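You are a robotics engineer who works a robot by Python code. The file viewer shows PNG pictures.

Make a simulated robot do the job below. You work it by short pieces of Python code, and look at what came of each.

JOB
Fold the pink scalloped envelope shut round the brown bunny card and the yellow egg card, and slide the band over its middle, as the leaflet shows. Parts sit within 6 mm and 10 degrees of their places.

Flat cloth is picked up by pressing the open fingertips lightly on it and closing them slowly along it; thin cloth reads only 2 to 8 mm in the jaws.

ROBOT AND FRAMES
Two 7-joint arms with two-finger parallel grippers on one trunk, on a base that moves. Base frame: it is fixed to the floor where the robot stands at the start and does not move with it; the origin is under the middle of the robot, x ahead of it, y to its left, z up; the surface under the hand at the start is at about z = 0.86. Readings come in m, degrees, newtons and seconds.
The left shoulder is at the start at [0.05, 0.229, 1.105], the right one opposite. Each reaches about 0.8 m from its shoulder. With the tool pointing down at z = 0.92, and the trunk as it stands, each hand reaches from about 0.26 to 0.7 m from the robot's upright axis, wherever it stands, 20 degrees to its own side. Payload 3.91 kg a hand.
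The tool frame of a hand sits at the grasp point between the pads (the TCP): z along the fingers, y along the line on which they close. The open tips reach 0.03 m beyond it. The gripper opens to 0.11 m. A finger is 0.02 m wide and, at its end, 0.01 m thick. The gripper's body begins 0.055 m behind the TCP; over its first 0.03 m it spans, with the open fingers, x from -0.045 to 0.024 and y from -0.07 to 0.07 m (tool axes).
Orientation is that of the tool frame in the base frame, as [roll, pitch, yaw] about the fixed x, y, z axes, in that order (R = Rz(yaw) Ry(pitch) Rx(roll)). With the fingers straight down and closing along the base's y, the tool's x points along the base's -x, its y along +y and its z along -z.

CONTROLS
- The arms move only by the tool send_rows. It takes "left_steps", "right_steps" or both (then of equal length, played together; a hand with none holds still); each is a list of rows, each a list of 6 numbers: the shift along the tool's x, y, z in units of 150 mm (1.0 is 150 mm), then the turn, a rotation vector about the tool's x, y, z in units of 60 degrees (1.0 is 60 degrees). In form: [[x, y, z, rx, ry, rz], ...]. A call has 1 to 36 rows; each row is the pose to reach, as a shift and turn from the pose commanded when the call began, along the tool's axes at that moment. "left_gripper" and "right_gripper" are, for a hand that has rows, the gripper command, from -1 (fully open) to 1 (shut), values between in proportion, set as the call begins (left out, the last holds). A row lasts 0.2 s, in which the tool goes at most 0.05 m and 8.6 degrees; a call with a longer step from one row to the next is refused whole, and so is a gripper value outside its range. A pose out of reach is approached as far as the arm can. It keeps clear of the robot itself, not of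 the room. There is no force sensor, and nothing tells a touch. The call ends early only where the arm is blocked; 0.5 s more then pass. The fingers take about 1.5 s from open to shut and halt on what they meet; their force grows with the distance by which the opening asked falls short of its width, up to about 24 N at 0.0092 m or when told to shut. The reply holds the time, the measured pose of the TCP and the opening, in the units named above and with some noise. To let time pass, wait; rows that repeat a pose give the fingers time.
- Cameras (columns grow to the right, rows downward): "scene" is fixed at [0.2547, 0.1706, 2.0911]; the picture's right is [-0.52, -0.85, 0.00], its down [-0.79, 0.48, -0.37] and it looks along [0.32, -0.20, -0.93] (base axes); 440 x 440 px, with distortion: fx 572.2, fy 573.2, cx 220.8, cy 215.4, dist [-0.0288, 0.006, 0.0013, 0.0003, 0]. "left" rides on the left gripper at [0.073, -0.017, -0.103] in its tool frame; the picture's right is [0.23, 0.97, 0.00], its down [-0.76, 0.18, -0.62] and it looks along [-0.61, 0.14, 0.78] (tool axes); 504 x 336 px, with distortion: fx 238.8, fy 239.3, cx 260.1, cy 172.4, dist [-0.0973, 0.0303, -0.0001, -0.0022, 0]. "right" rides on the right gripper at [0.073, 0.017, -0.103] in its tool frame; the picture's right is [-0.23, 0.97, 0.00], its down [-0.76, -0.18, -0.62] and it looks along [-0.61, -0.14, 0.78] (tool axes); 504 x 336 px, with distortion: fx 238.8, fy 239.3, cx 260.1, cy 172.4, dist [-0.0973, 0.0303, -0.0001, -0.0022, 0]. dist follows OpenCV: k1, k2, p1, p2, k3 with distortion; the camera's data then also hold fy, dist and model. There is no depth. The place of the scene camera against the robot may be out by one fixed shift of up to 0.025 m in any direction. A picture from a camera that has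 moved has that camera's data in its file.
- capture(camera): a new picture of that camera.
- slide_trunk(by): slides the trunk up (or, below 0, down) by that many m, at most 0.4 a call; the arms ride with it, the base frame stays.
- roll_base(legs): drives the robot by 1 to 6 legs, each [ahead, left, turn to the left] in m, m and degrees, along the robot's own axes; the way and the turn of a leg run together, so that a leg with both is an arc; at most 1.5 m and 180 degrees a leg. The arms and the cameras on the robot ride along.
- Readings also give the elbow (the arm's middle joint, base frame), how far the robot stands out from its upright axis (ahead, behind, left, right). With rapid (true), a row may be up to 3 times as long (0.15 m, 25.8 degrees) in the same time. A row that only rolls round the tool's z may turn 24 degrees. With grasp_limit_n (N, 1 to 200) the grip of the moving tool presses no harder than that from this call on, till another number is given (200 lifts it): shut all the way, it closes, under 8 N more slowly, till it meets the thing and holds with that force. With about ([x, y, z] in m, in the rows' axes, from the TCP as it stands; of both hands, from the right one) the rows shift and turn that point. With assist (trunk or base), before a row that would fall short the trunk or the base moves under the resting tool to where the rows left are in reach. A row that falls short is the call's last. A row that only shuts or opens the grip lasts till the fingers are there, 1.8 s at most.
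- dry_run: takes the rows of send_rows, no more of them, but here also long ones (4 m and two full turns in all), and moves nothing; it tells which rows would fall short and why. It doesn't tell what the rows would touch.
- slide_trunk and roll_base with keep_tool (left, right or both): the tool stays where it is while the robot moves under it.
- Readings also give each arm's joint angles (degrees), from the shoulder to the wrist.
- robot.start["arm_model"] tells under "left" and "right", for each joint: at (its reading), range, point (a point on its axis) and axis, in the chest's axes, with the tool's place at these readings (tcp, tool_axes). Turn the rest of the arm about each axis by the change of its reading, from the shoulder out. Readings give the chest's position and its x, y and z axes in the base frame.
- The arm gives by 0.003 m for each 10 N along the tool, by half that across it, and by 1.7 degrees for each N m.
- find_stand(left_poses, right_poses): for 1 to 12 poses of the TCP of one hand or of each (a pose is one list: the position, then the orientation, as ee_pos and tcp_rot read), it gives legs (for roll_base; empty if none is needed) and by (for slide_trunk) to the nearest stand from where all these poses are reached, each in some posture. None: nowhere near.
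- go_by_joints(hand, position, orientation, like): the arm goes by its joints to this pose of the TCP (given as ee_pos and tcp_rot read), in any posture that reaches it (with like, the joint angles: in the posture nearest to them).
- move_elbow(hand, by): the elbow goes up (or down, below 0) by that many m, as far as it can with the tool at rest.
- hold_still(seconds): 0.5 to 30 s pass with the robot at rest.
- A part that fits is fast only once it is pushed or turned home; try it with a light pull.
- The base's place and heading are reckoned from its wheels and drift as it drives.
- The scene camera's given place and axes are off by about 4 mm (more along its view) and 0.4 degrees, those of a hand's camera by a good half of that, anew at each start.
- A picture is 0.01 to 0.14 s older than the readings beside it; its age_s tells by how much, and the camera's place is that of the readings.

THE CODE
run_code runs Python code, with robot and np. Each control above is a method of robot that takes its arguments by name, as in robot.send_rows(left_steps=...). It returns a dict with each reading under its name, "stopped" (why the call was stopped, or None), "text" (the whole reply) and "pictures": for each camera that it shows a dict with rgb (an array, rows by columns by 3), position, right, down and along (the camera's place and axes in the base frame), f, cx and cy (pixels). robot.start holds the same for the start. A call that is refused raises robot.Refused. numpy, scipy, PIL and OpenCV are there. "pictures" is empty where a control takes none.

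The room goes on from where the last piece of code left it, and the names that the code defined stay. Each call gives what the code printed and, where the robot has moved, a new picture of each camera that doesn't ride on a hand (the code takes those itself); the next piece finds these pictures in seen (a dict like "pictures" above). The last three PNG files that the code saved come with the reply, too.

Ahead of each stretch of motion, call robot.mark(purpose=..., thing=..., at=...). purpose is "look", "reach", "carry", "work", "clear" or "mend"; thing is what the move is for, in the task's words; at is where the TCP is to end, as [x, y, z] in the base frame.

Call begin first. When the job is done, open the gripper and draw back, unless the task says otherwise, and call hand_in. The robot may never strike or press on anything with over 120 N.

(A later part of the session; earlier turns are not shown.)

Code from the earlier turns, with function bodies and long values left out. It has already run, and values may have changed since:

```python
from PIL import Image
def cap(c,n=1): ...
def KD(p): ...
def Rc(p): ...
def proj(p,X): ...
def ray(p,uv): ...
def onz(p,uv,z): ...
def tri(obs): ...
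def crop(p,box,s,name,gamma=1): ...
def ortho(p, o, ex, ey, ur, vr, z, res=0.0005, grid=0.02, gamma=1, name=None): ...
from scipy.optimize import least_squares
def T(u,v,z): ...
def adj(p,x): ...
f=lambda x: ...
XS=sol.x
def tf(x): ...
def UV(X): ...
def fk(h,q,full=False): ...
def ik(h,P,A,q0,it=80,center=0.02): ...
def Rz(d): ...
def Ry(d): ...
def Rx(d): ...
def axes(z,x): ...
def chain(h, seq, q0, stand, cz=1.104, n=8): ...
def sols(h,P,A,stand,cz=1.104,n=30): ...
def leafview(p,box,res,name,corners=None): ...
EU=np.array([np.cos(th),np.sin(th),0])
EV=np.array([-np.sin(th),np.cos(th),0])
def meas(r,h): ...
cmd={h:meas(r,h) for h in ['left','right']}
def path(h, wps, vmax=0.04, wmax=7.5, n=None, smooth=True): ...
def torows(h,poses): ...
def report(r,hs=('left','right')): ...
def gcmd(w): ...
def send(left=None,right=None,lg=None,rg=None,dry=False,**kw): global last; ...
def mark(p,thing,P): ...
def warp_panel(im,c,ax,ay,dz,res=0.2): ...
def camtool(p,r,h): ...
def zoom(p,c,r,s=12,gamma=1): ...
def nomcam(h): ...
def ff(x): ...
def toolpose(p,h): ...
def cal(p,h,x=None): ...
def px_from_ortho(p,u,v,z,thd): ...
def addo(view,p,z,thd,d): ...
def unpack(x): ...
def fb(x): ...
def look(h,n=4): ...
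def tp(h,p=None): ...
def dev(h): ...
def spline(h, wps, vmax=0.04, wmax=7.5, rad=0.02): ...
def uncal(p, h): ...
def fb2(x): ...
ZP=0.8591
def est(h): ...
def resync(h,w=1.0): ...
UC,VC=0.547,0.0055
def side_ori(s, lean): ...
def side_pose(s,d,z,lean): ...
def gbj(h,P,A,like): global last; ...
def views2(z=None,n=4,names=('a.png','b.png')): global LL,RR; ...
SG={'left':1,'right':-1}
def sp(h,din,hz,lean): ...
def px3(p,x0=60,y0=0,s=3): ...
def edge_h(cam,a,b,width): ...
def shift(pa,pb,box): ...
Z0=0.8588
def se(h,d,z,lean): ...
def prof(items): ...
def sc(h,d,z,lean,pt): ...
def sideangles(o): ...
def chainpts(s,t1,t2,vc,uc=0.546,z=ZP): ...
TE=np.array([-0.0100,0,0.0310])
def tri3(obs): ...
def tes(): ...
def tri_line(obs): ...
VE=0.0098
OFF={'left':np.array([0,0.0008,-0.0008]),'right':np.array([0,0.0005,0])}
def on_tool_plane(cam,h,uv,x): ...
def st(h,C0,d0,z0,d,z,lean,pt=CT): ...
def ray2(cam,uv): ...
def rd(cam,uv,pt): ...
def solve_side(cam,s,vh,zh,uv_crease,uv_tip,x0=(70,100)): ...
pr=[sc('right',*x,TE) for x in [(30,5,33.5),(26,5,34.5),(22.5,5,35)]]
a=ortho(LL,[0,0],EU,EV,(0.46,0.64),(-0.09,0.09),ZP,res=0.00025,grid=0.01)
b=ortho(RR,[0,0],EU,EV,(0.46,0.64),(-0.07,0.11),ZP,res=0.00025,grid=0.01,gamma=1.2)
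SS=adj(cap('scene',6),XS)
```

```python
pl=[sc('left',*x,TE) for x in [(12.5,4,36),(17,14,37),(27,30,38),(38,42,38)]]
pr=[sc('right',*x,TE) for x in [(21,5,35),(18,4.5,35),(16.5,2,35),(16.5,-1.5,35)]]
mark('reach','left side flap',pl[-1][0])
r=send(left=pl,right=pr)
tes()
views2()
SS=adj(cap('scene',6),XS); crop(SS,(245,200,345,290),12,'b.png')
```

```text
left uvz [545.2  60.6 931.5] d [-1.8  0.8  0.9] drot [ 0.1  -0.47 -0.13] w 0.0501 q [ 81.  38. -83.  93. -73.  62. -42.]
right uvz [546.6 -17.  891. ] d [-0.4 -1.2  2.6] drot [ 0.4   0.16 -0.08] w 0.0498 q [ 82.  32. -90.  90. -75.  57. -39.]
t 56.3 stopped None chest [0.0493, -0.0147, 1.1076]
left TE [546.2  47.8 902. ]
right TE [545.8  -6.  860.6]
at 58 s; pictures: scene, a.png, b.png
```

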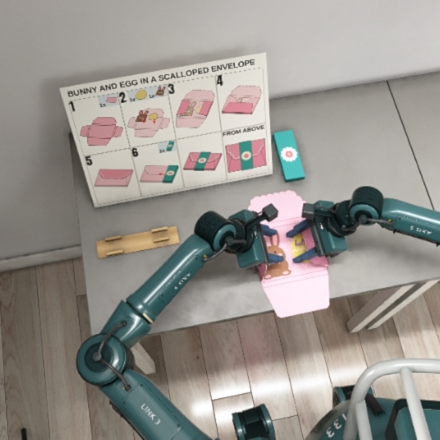

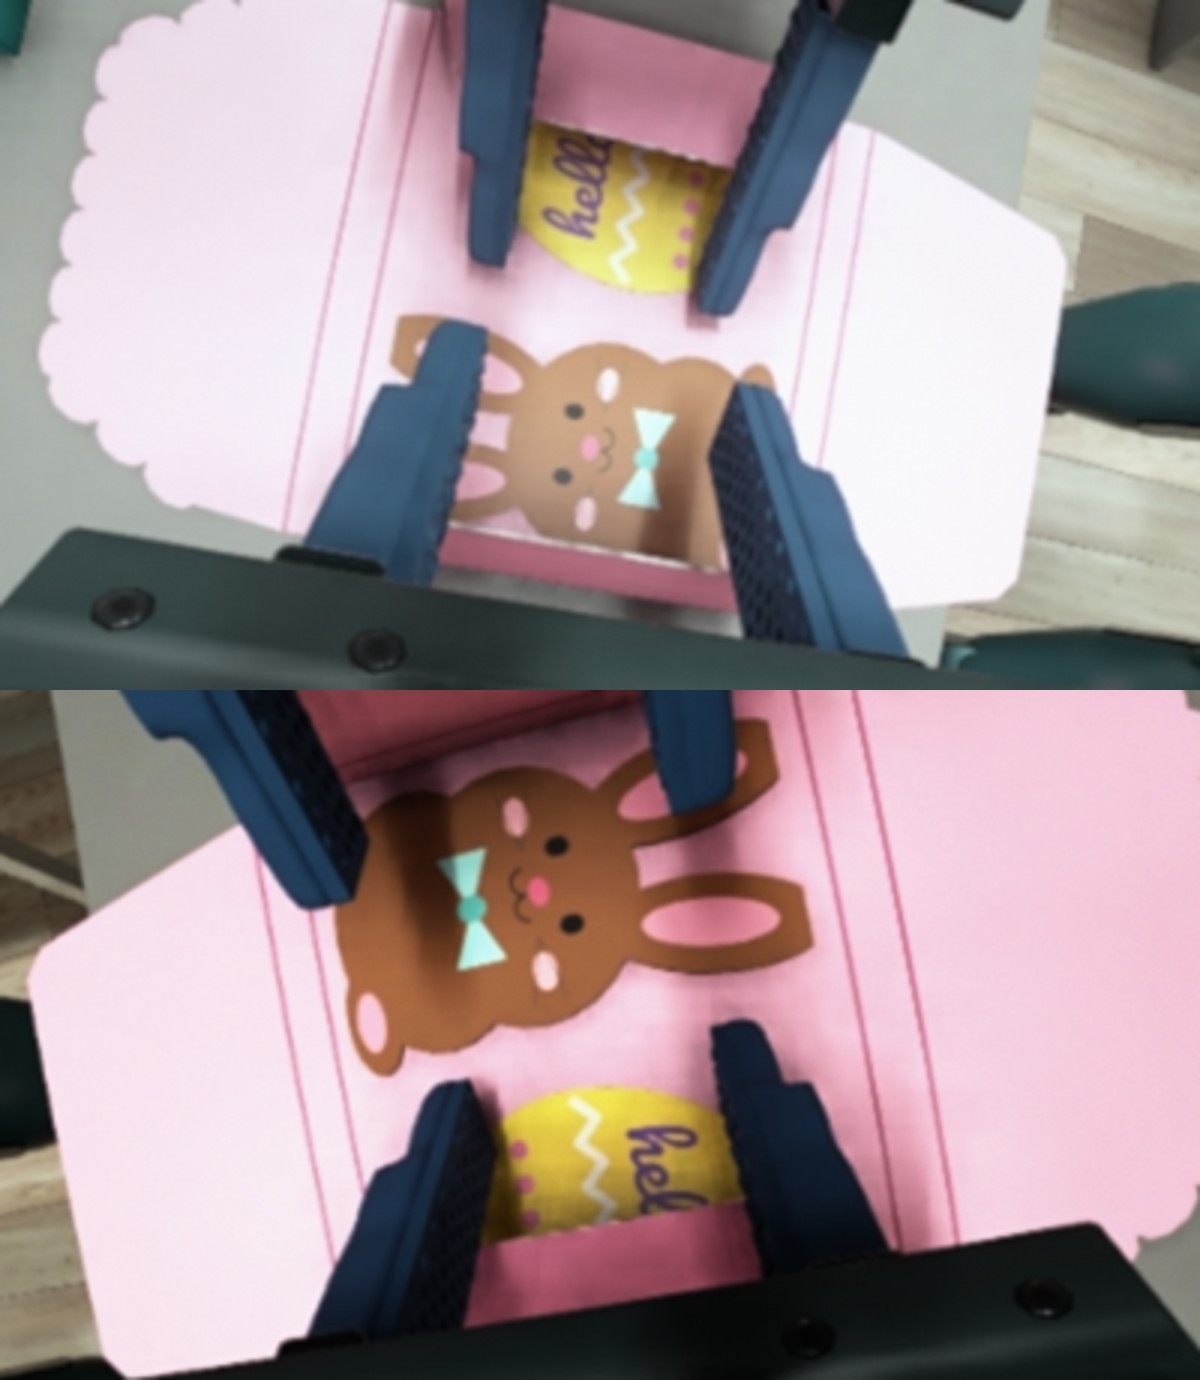

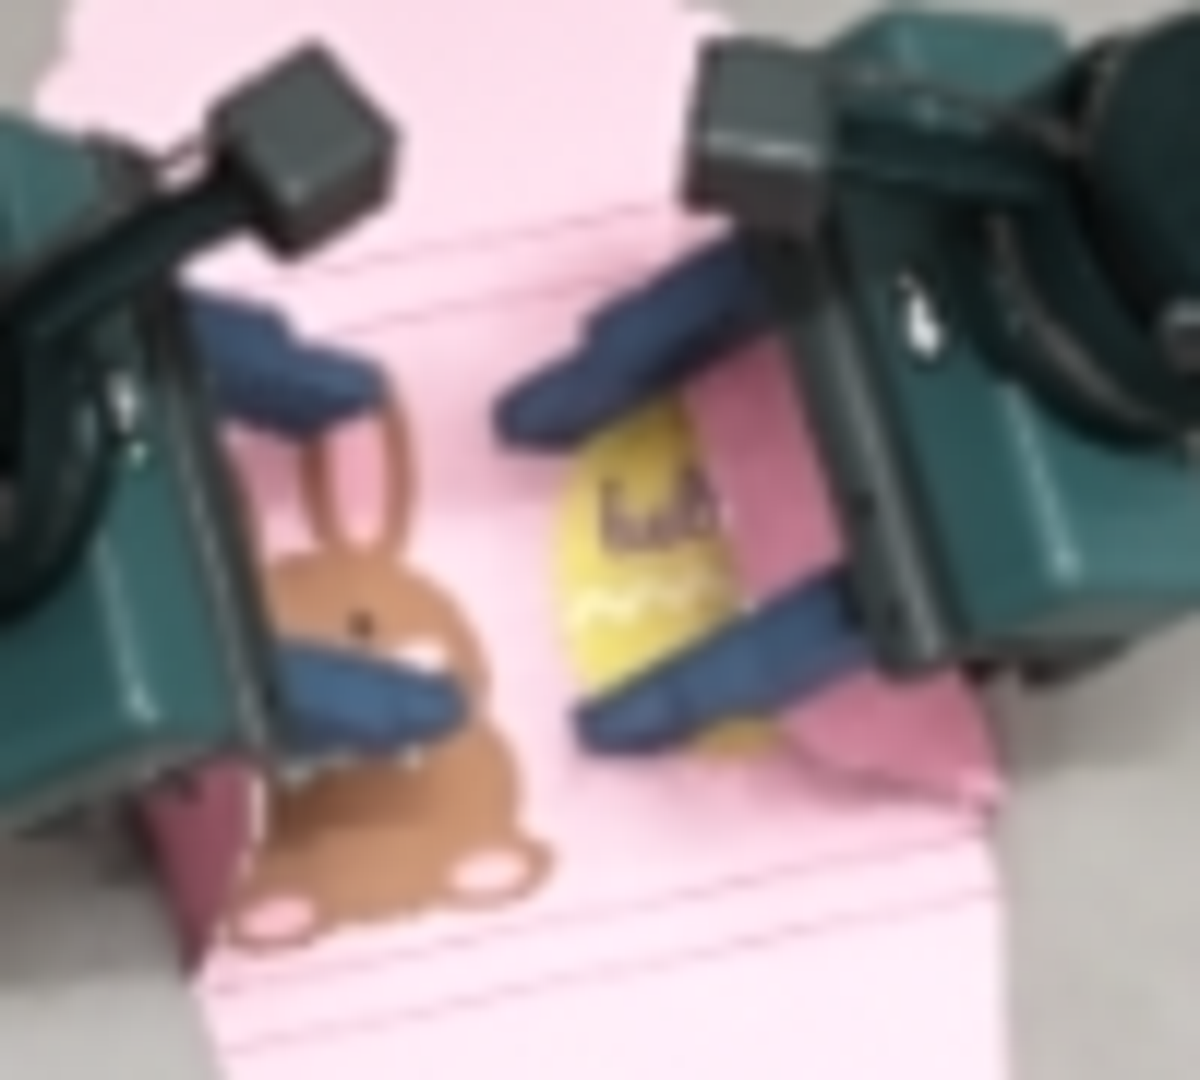

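```python
print('Rtip',tri_line([(RR,px3((620,532))),(LL,px3((640,144)))]),on_tool_plane(RR,'right',px3((620,532)),-0.0096))
a=ortho(LL,[0,0],EU,EV,(0.46,0.64),(-0.085,0.105),ZP,res=0.00025,grid=0.01); b=ortho(RR,[0,0],EU,EV,(0.46,0.64),(-0.07,0.11),ZP,res=0.00025,grid=0.01,gamma=1.2)
Image.fromarray(np.hstack([a,b])).save('b.png')
for vh in (-64.0,-64.5,-65): print(solve_side(LL,-1,vh,859.1,px3((660,30)),px3((640,144))))
c,d=ray2(LL,px3((600,549)));
for vh in (84,85):
    t=np.linspace(100,200,2001); p=c+t[:,None]*d; e=np.abs(np.linalg.norm(p-[vh,859.1],axis=1)-52.6); i=np.argmin(e[:1000]); print('Ltip',p[i],np.degrees(np.arctan2(p[i][1]-859.1,p[i][0]-vh)))
print(UV(LL['position']))
```

```text
Rtip [-24.8 888.9] [-9.6  2.2 -2.2]
(array([ 60.6, 100.7]), [array([-69., 868.]), array([-28.7, 881.6])])
(array([65.6, 95.7]), [array([-68.7, 868.4]), array([-28.5, 882.1])])
(array([69.9, 91.3]), [array([-68.5, 868.7]), array([-28.3, 882.4])])
Ltip [ 71.82178916 910.25379215] 103.39115847997758
Ltip [ 71.83228193 910.00401244] 104.50321279462572
[0.56222289 0.06568142 1.05642488]
at 61 s; pictures: b.png
```

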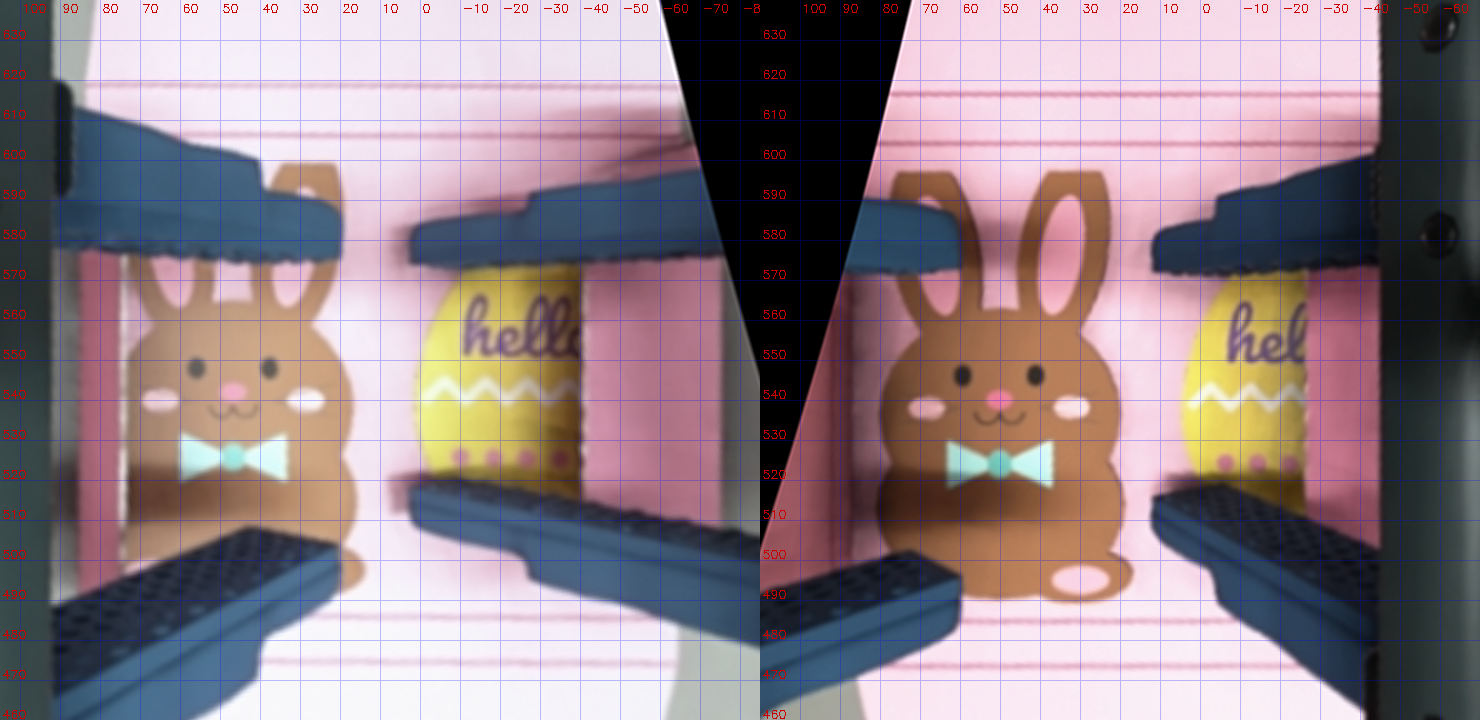

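```python
OFF['left']=np.array([0.0008,0.0003,-0.001])
seq=[(49,56,38),(65,57,38),(72,49,38),(68,37,38),(58,25,38),(46,18,39),(34,17.2,40),(26,17,41),(22.3,17,41)]
pl=[sc('left',*x,TE) for x in seq]
mark('work','left side flap',pl[-1][0])
r=send(left=pl)
tes()
views2()
Image.fromarray(np.hstack([zoom(LL,(262,145),55,7),zoom(RR,(250,75),55,7,1.3)])).save('b.png')
```

```text
left uvz [547.2  42.6 904.9] d [-0.6 -2.6  0.1] drot [ 0.2  -0.3   0.26] w 0.0501 q [ 79.  36. -84.  92. -73.  57. -43.]
t 62.9 stopped None chest [0.0492, -0.0143, 1.1029]
left TE [545.6  30.3 876.3]
right TE [545.8  -6.  860.6]
at 64 s; pictures: scene, a.png, b.png
```

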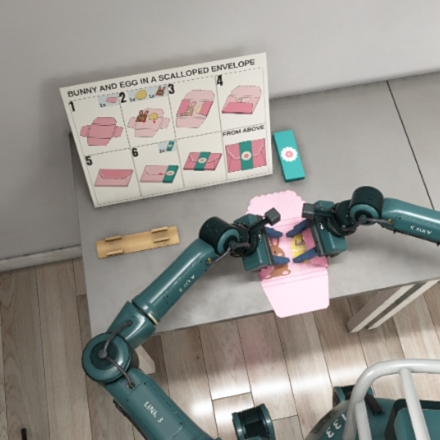

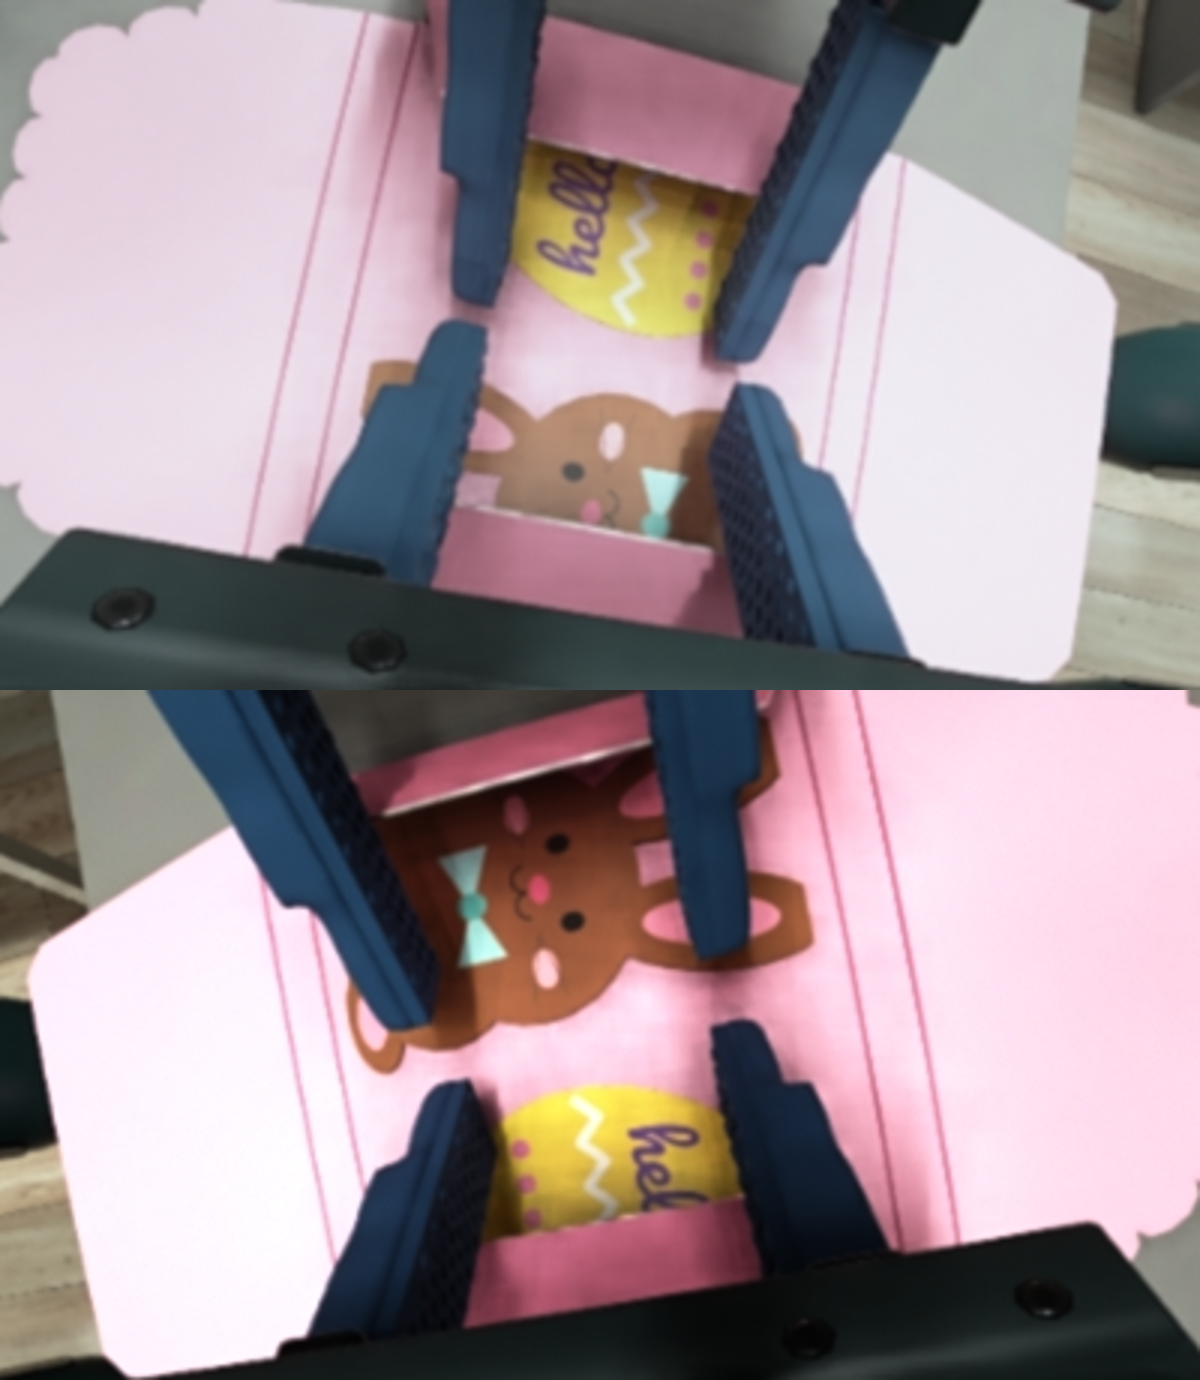

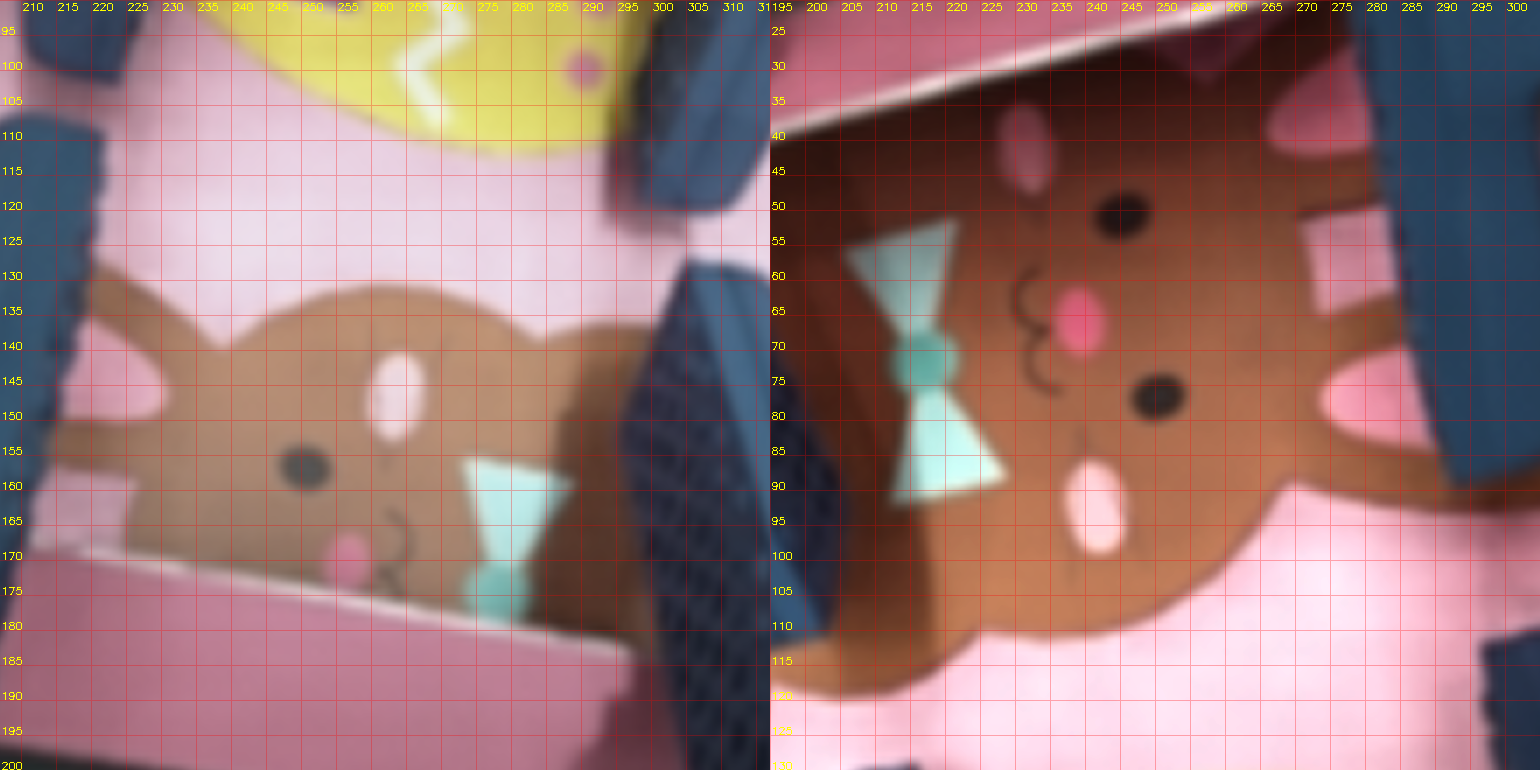

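```python
tipL=tri_line([(LL,(260,176.3)),(RR,(225,31.8))]); print(tipL,on_tool_plane(LL,'left',(260,176.3),-0.0096))
P,A=tp('left'); print('tool',(A.T@(np.array([UC,tipL[0]/1e3,tipL[1]/1e3])-P)*1e3).round(1))
c,d=ray2(LL,(260,176.3)); t=np.linspace(100,200,2001); p=c+t[:,None]*d
a=ortho(LL,[0,0],EU,EV,(0.46,0.64),(-0.085,0.105),ZP,res=0.00025,grid=0.01); Image.fromarray(a).save('b.png')
for vh in (83,84,85):
    e=np.abs(np.linalg.norm(p-[vh,859.1],axis=1)-52.3); i=np.argmin(e[:1100]); print('Ltip',p[i],(A.T@(np.array([UC,p[i][0]/1e3,p[i][1]/1e3])-P)*1e3).round(1))
```

```text
[ 51.8 901.8] [-9.6  1.8 -1.6]
tool [-9.1 -1.5 -2.3]
Ltip [ 51.76967028 901.05808234] [-9.5 -1.5 -1.7]
Ltip [ 51.74083996 900.258602  ] [-10.   -1.5  -1. ]
Ltip [ 51.71200963 899.45912167] [-10.5  -1.5  -0.4]
at 67 s; pictures: b.png
```

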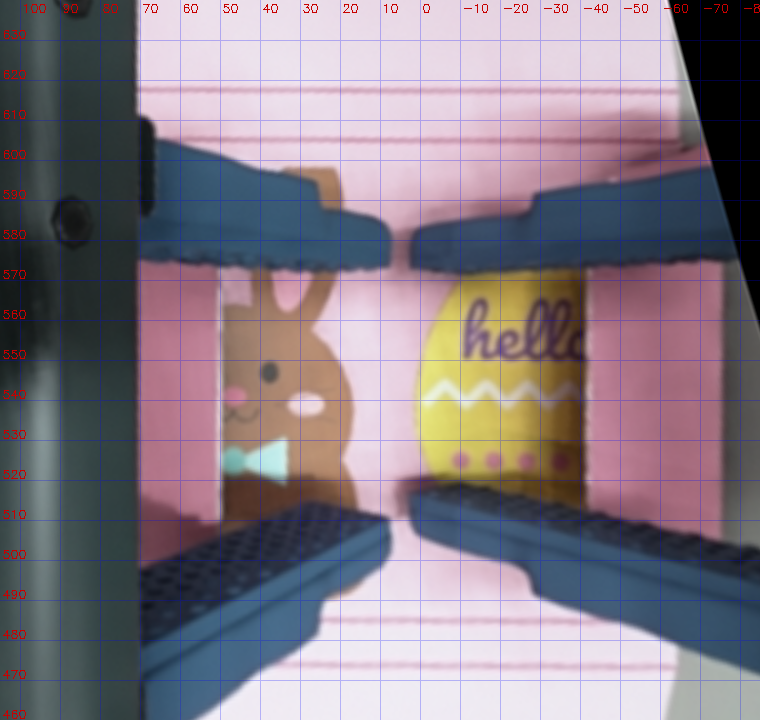

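```python
CT2=np.array([-0.010,0,-0.0015])
Cl=cmd['left'][0]+cmd['left'][1]@CT2
seq=[(41.7,39,42),(42,36,44),(42.8,32.5,46),(43.8,29,48),(44.8,26,49.5),(45.6,24.5,50)]
pl=[st('left',Cl,41.7,41.3,*x,pt=CT2) for x in seq]
print([(np.round((P+A@TE-[UC,VE,Z0])*1e3,1)).tolist() for P,A in pl])
mark('work','left side flap',pl[-1][0])
r=send(left=pl)
tes()
views2()
SS=adj(cap('scene',6),XS); crop(SS,(245,200,345,290),12,'b.png')
```

```text
[[0.8, 22.2, 14.1], [0.8, 21.6, 11.8], [0.8, 21.6, 9.2], [0.8, 21.9, 6.5], [0.8, 22.3, 4.1], [0.8, 22.9, 2.8]]
left uvz [546.4  49.  890.3] d [-1.4 -1.   1.1] drot [-0.   -0.13  0.15] w 0.0501 q [ 71.  39. -80.  91. -67.  52. -54.]
t 68.2 stopped None chest [0.0492, -0.0141, 1.1029]
left TE [546.4  32.6 863.1]
right TE [545.7  -6.  860.6]
at 70 s; pictures: scene, a.png, b.png
```

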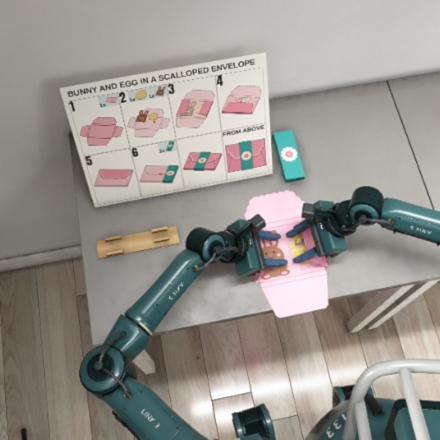

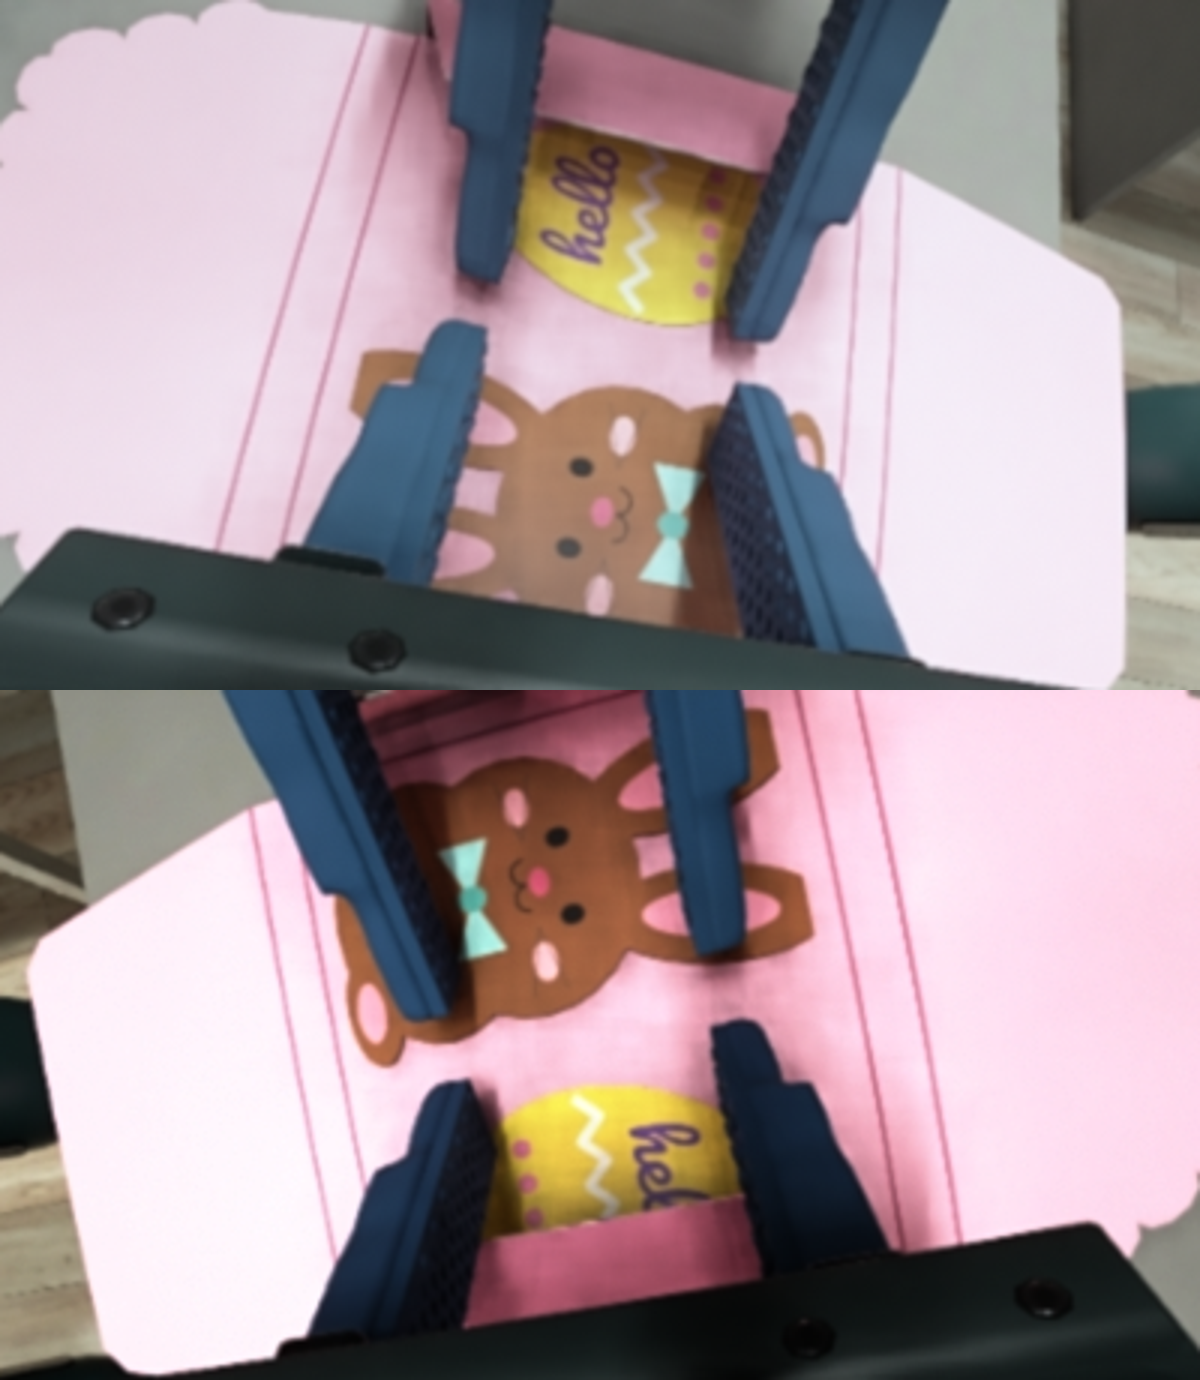

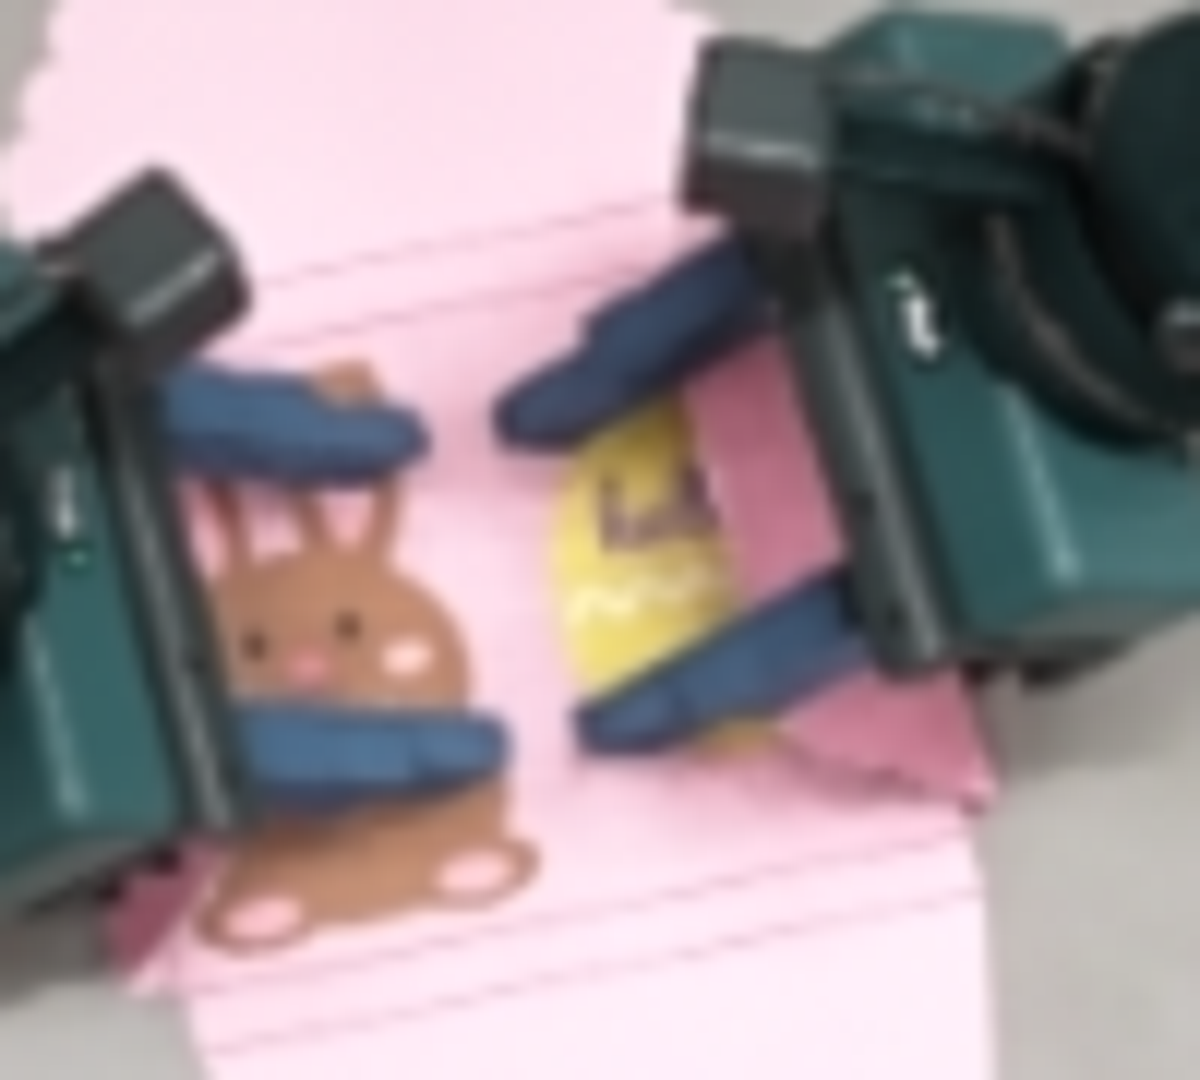

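```python
a=ortho(LL,[0,0],EU,EV,(0.46,0.64),(-0.085,0.105),ZP,res=0.00025,grid=0.01); b=ortho(RR,[0,0],EU,EV,(0.46,0.64),(-0.05,0.13),ZP,res=0.00025,grid=0.01,gamma=0.7)
Image.fromarray(np.hstack([a,b])).save('b.png')
crop(RR,(130,0,330,80),8,'a.png',gamma=0.6)
crop(SS,(235,245,285,295),20,'c.png',gamma=0.8)
```

```text
at 70 s; pictures: b.png, a.png, c.png
```

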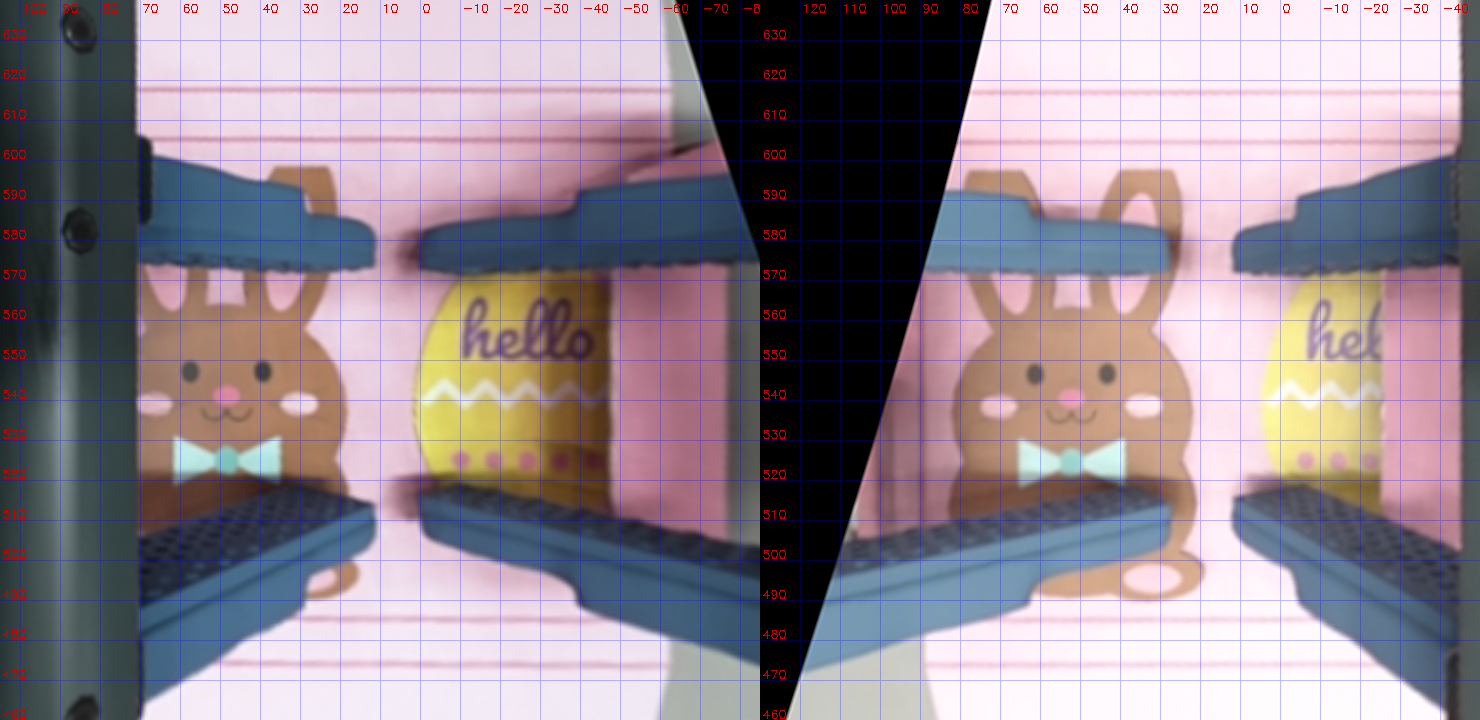

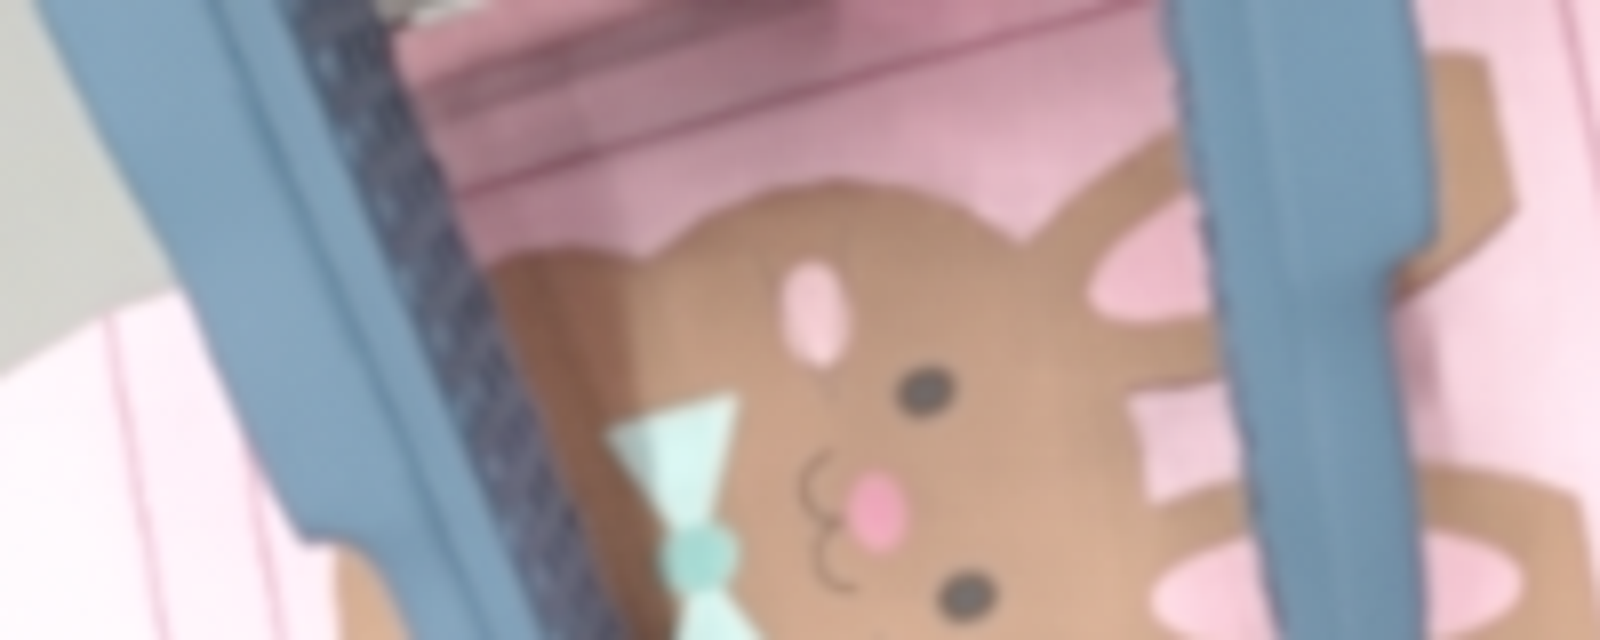

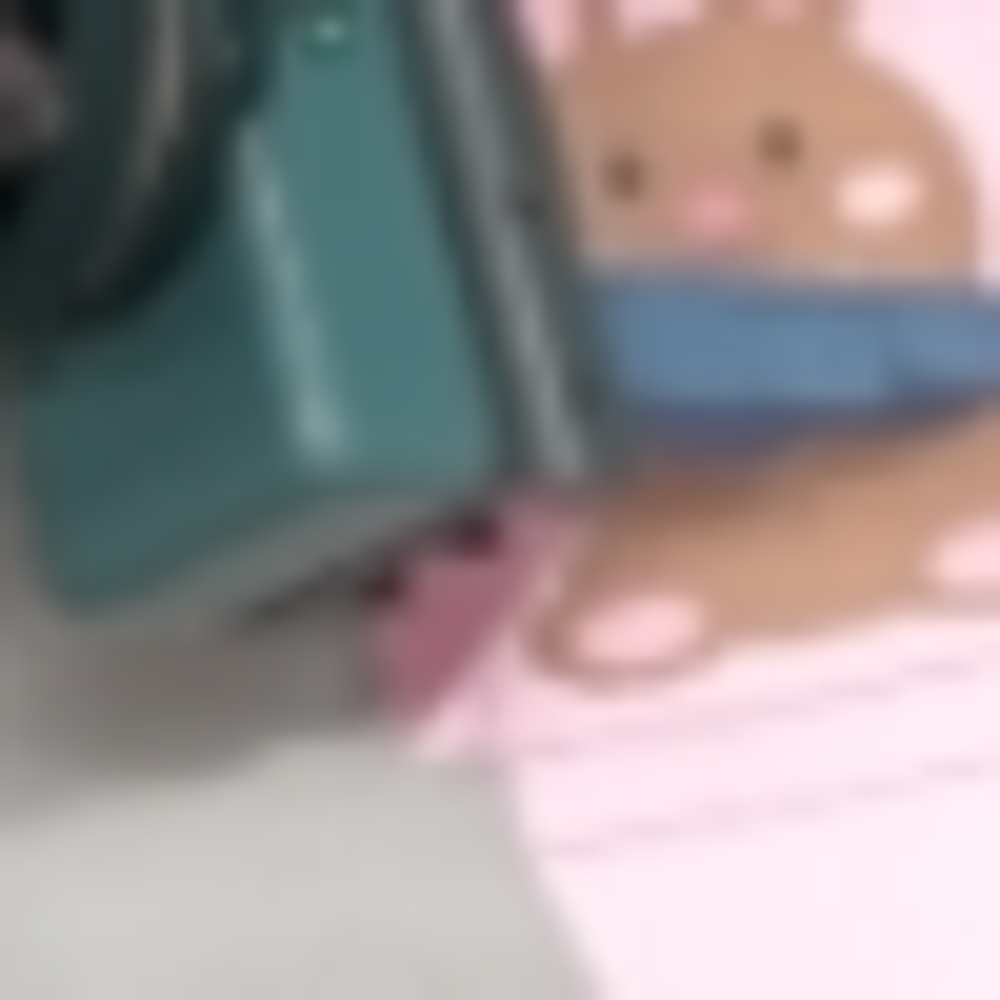

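```python
P0,A0=cmd['left']
pl=[(P0+[0,0,-0.0028],A0),(P0+[0.0009,-0.0015,-0.0028],A0),(P0+[0.0018,-0.003,-0.0028],A0)]
mark('mend','brown bunny card',pl[-1][0])
RRp=RR
r=send(left=pl)
tes()
views2()
a=ortho(RRp,[0,0],EU,EV,(0.46,0.64),(-0.05,0.13),ZP,res=0.00025,grid=0.01,gamma=0.7); b=ortho(RR,[0,0],EU,EV,(0.46,0.64),(-0.05,0.13),ZP,res=0.00025,grid=0.01,gamma=0.7)
Image.fromarray(np.hstack([a,b])).save('b.png')
```

```text
left uvz [548.   46.5 888.6] d [-1.6 -0.5  2.2] drot [-0.2  -0.06  0.28] w 0.0501 q [ 71.  39. -80.  90. -66.  52. -54.]
t 70.9 stopped None chest [0.0491, -0.0141, 1.1029]
left TE [548.9  28.2 862.2]
right TE [544.9  -7.1 860.4]
at 72 s; pictures: scene, a.png, b.png
```

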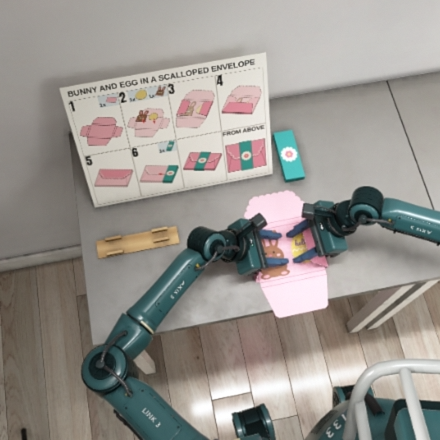

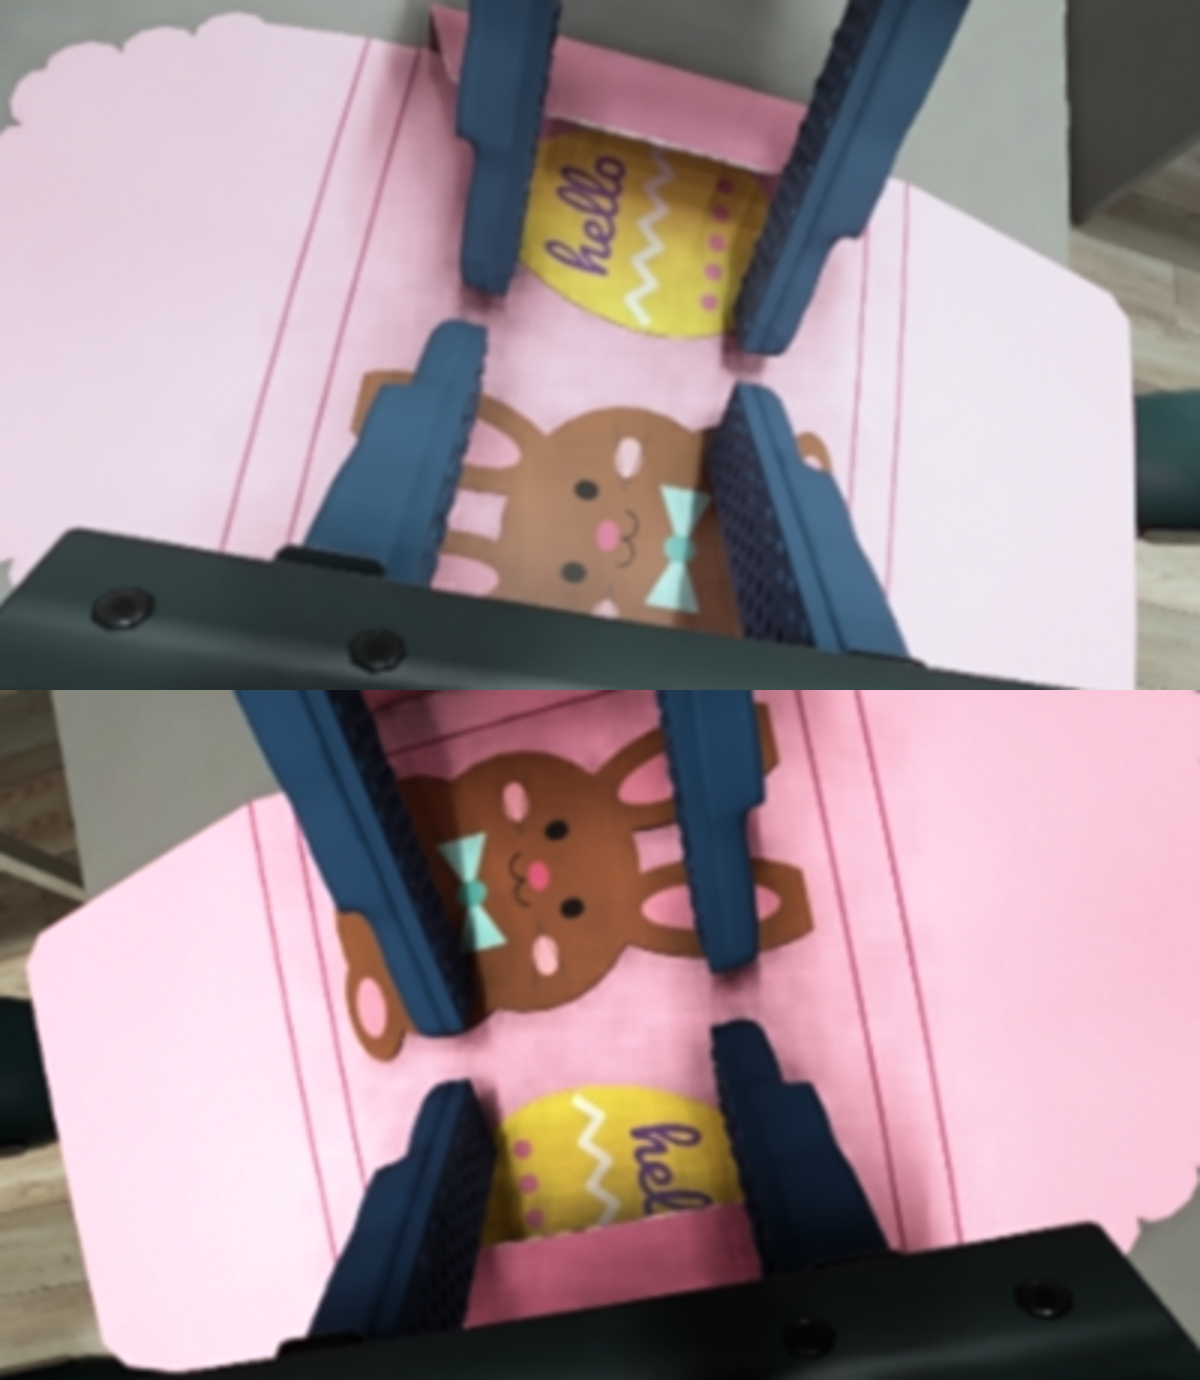

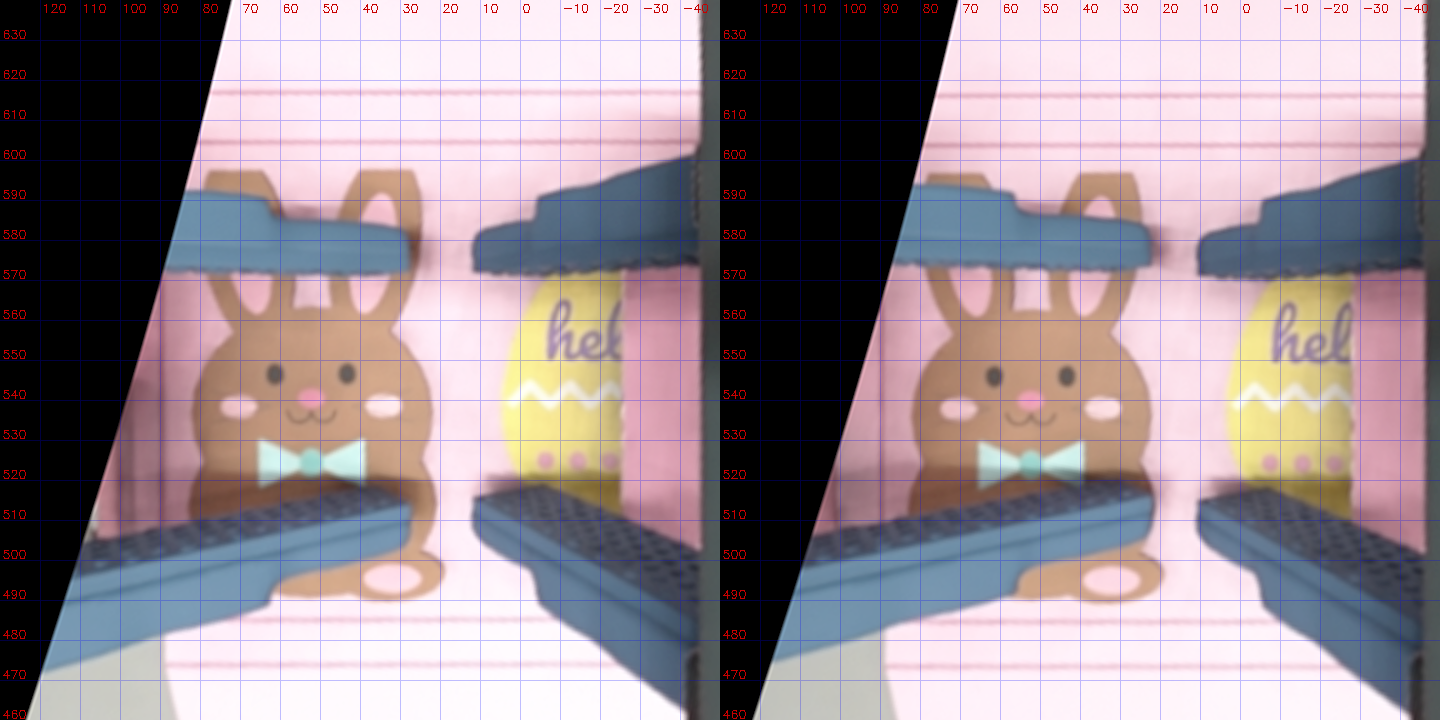

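```python
def at(h,X,lean,pt=TE):
    A=side_ori(SG[h],lean); return np.array(X)-A@pt,A
Tl=cmd['left'][0]+cmd['left'][1]@TE; Tr=cmd['right'][0]+cmd['right'][1]@TE
print(Tl,Tr)
pl=[at('left',Tl+np.array(d)/1e3,l) for d,l in [((-1,2,4),45),((-1.8,6,4),40),((-1.8,6.5,-0.5),40),((-0.8,5.5,-0.5),40),((0.8,3.7,-0.5),40)]]
pr=[at('right',Tr+np.array(d)/1e3,35) for d in [(0,0,0),(0,0,0.5),(0,0,0.8),(1,1.2,0.8),(2.6,3,0.8)]]
mark('mend','brown bunny card and yellow egg card',pl[-1][0])
r=send(left=pl,right=pr)
views2(n=2)
tes()
a=ortho(LL,[0,0],EU,EV,(0.46,0.64),(-0.085,0.105),ZP,res=0.00025,grid=0.01); b=ortho(RR,[0,0],EU,EV,(0.46,0.64),(-0.05,0.13),ZP,res=0.00025,grid=0.01,gamma=0.7)
Image.fromarray(np.hstack([a,b])).save('b.png')
```

```text
[0.5496     0.02972547 0.85883746] [ 0.547  -0.0062  0.8573]
left uvz [548.9  47.  891.4] d [-1.5  1.3  2.9] drot [-0.1   0.08  0.24] w 0.0504 q [ 77.  36. -84.  90. -73.  57. -45.]
right uvz [548.4 -15.3 891.4] d [-1.2 -2.5  2.2] drot [ 0.2   0.25 -0.03] w 0.0502 q [ 84.  31. -91.  89. -74.  56. -39.]
t 73.1 stopped None chest [0.0489, -0.0139, 1.103]
left TE [549.7  32.4 861. ]
right TE [548.6  -5.7 860.8]
at 74 s; pictures: scene, a.png, b.png
```

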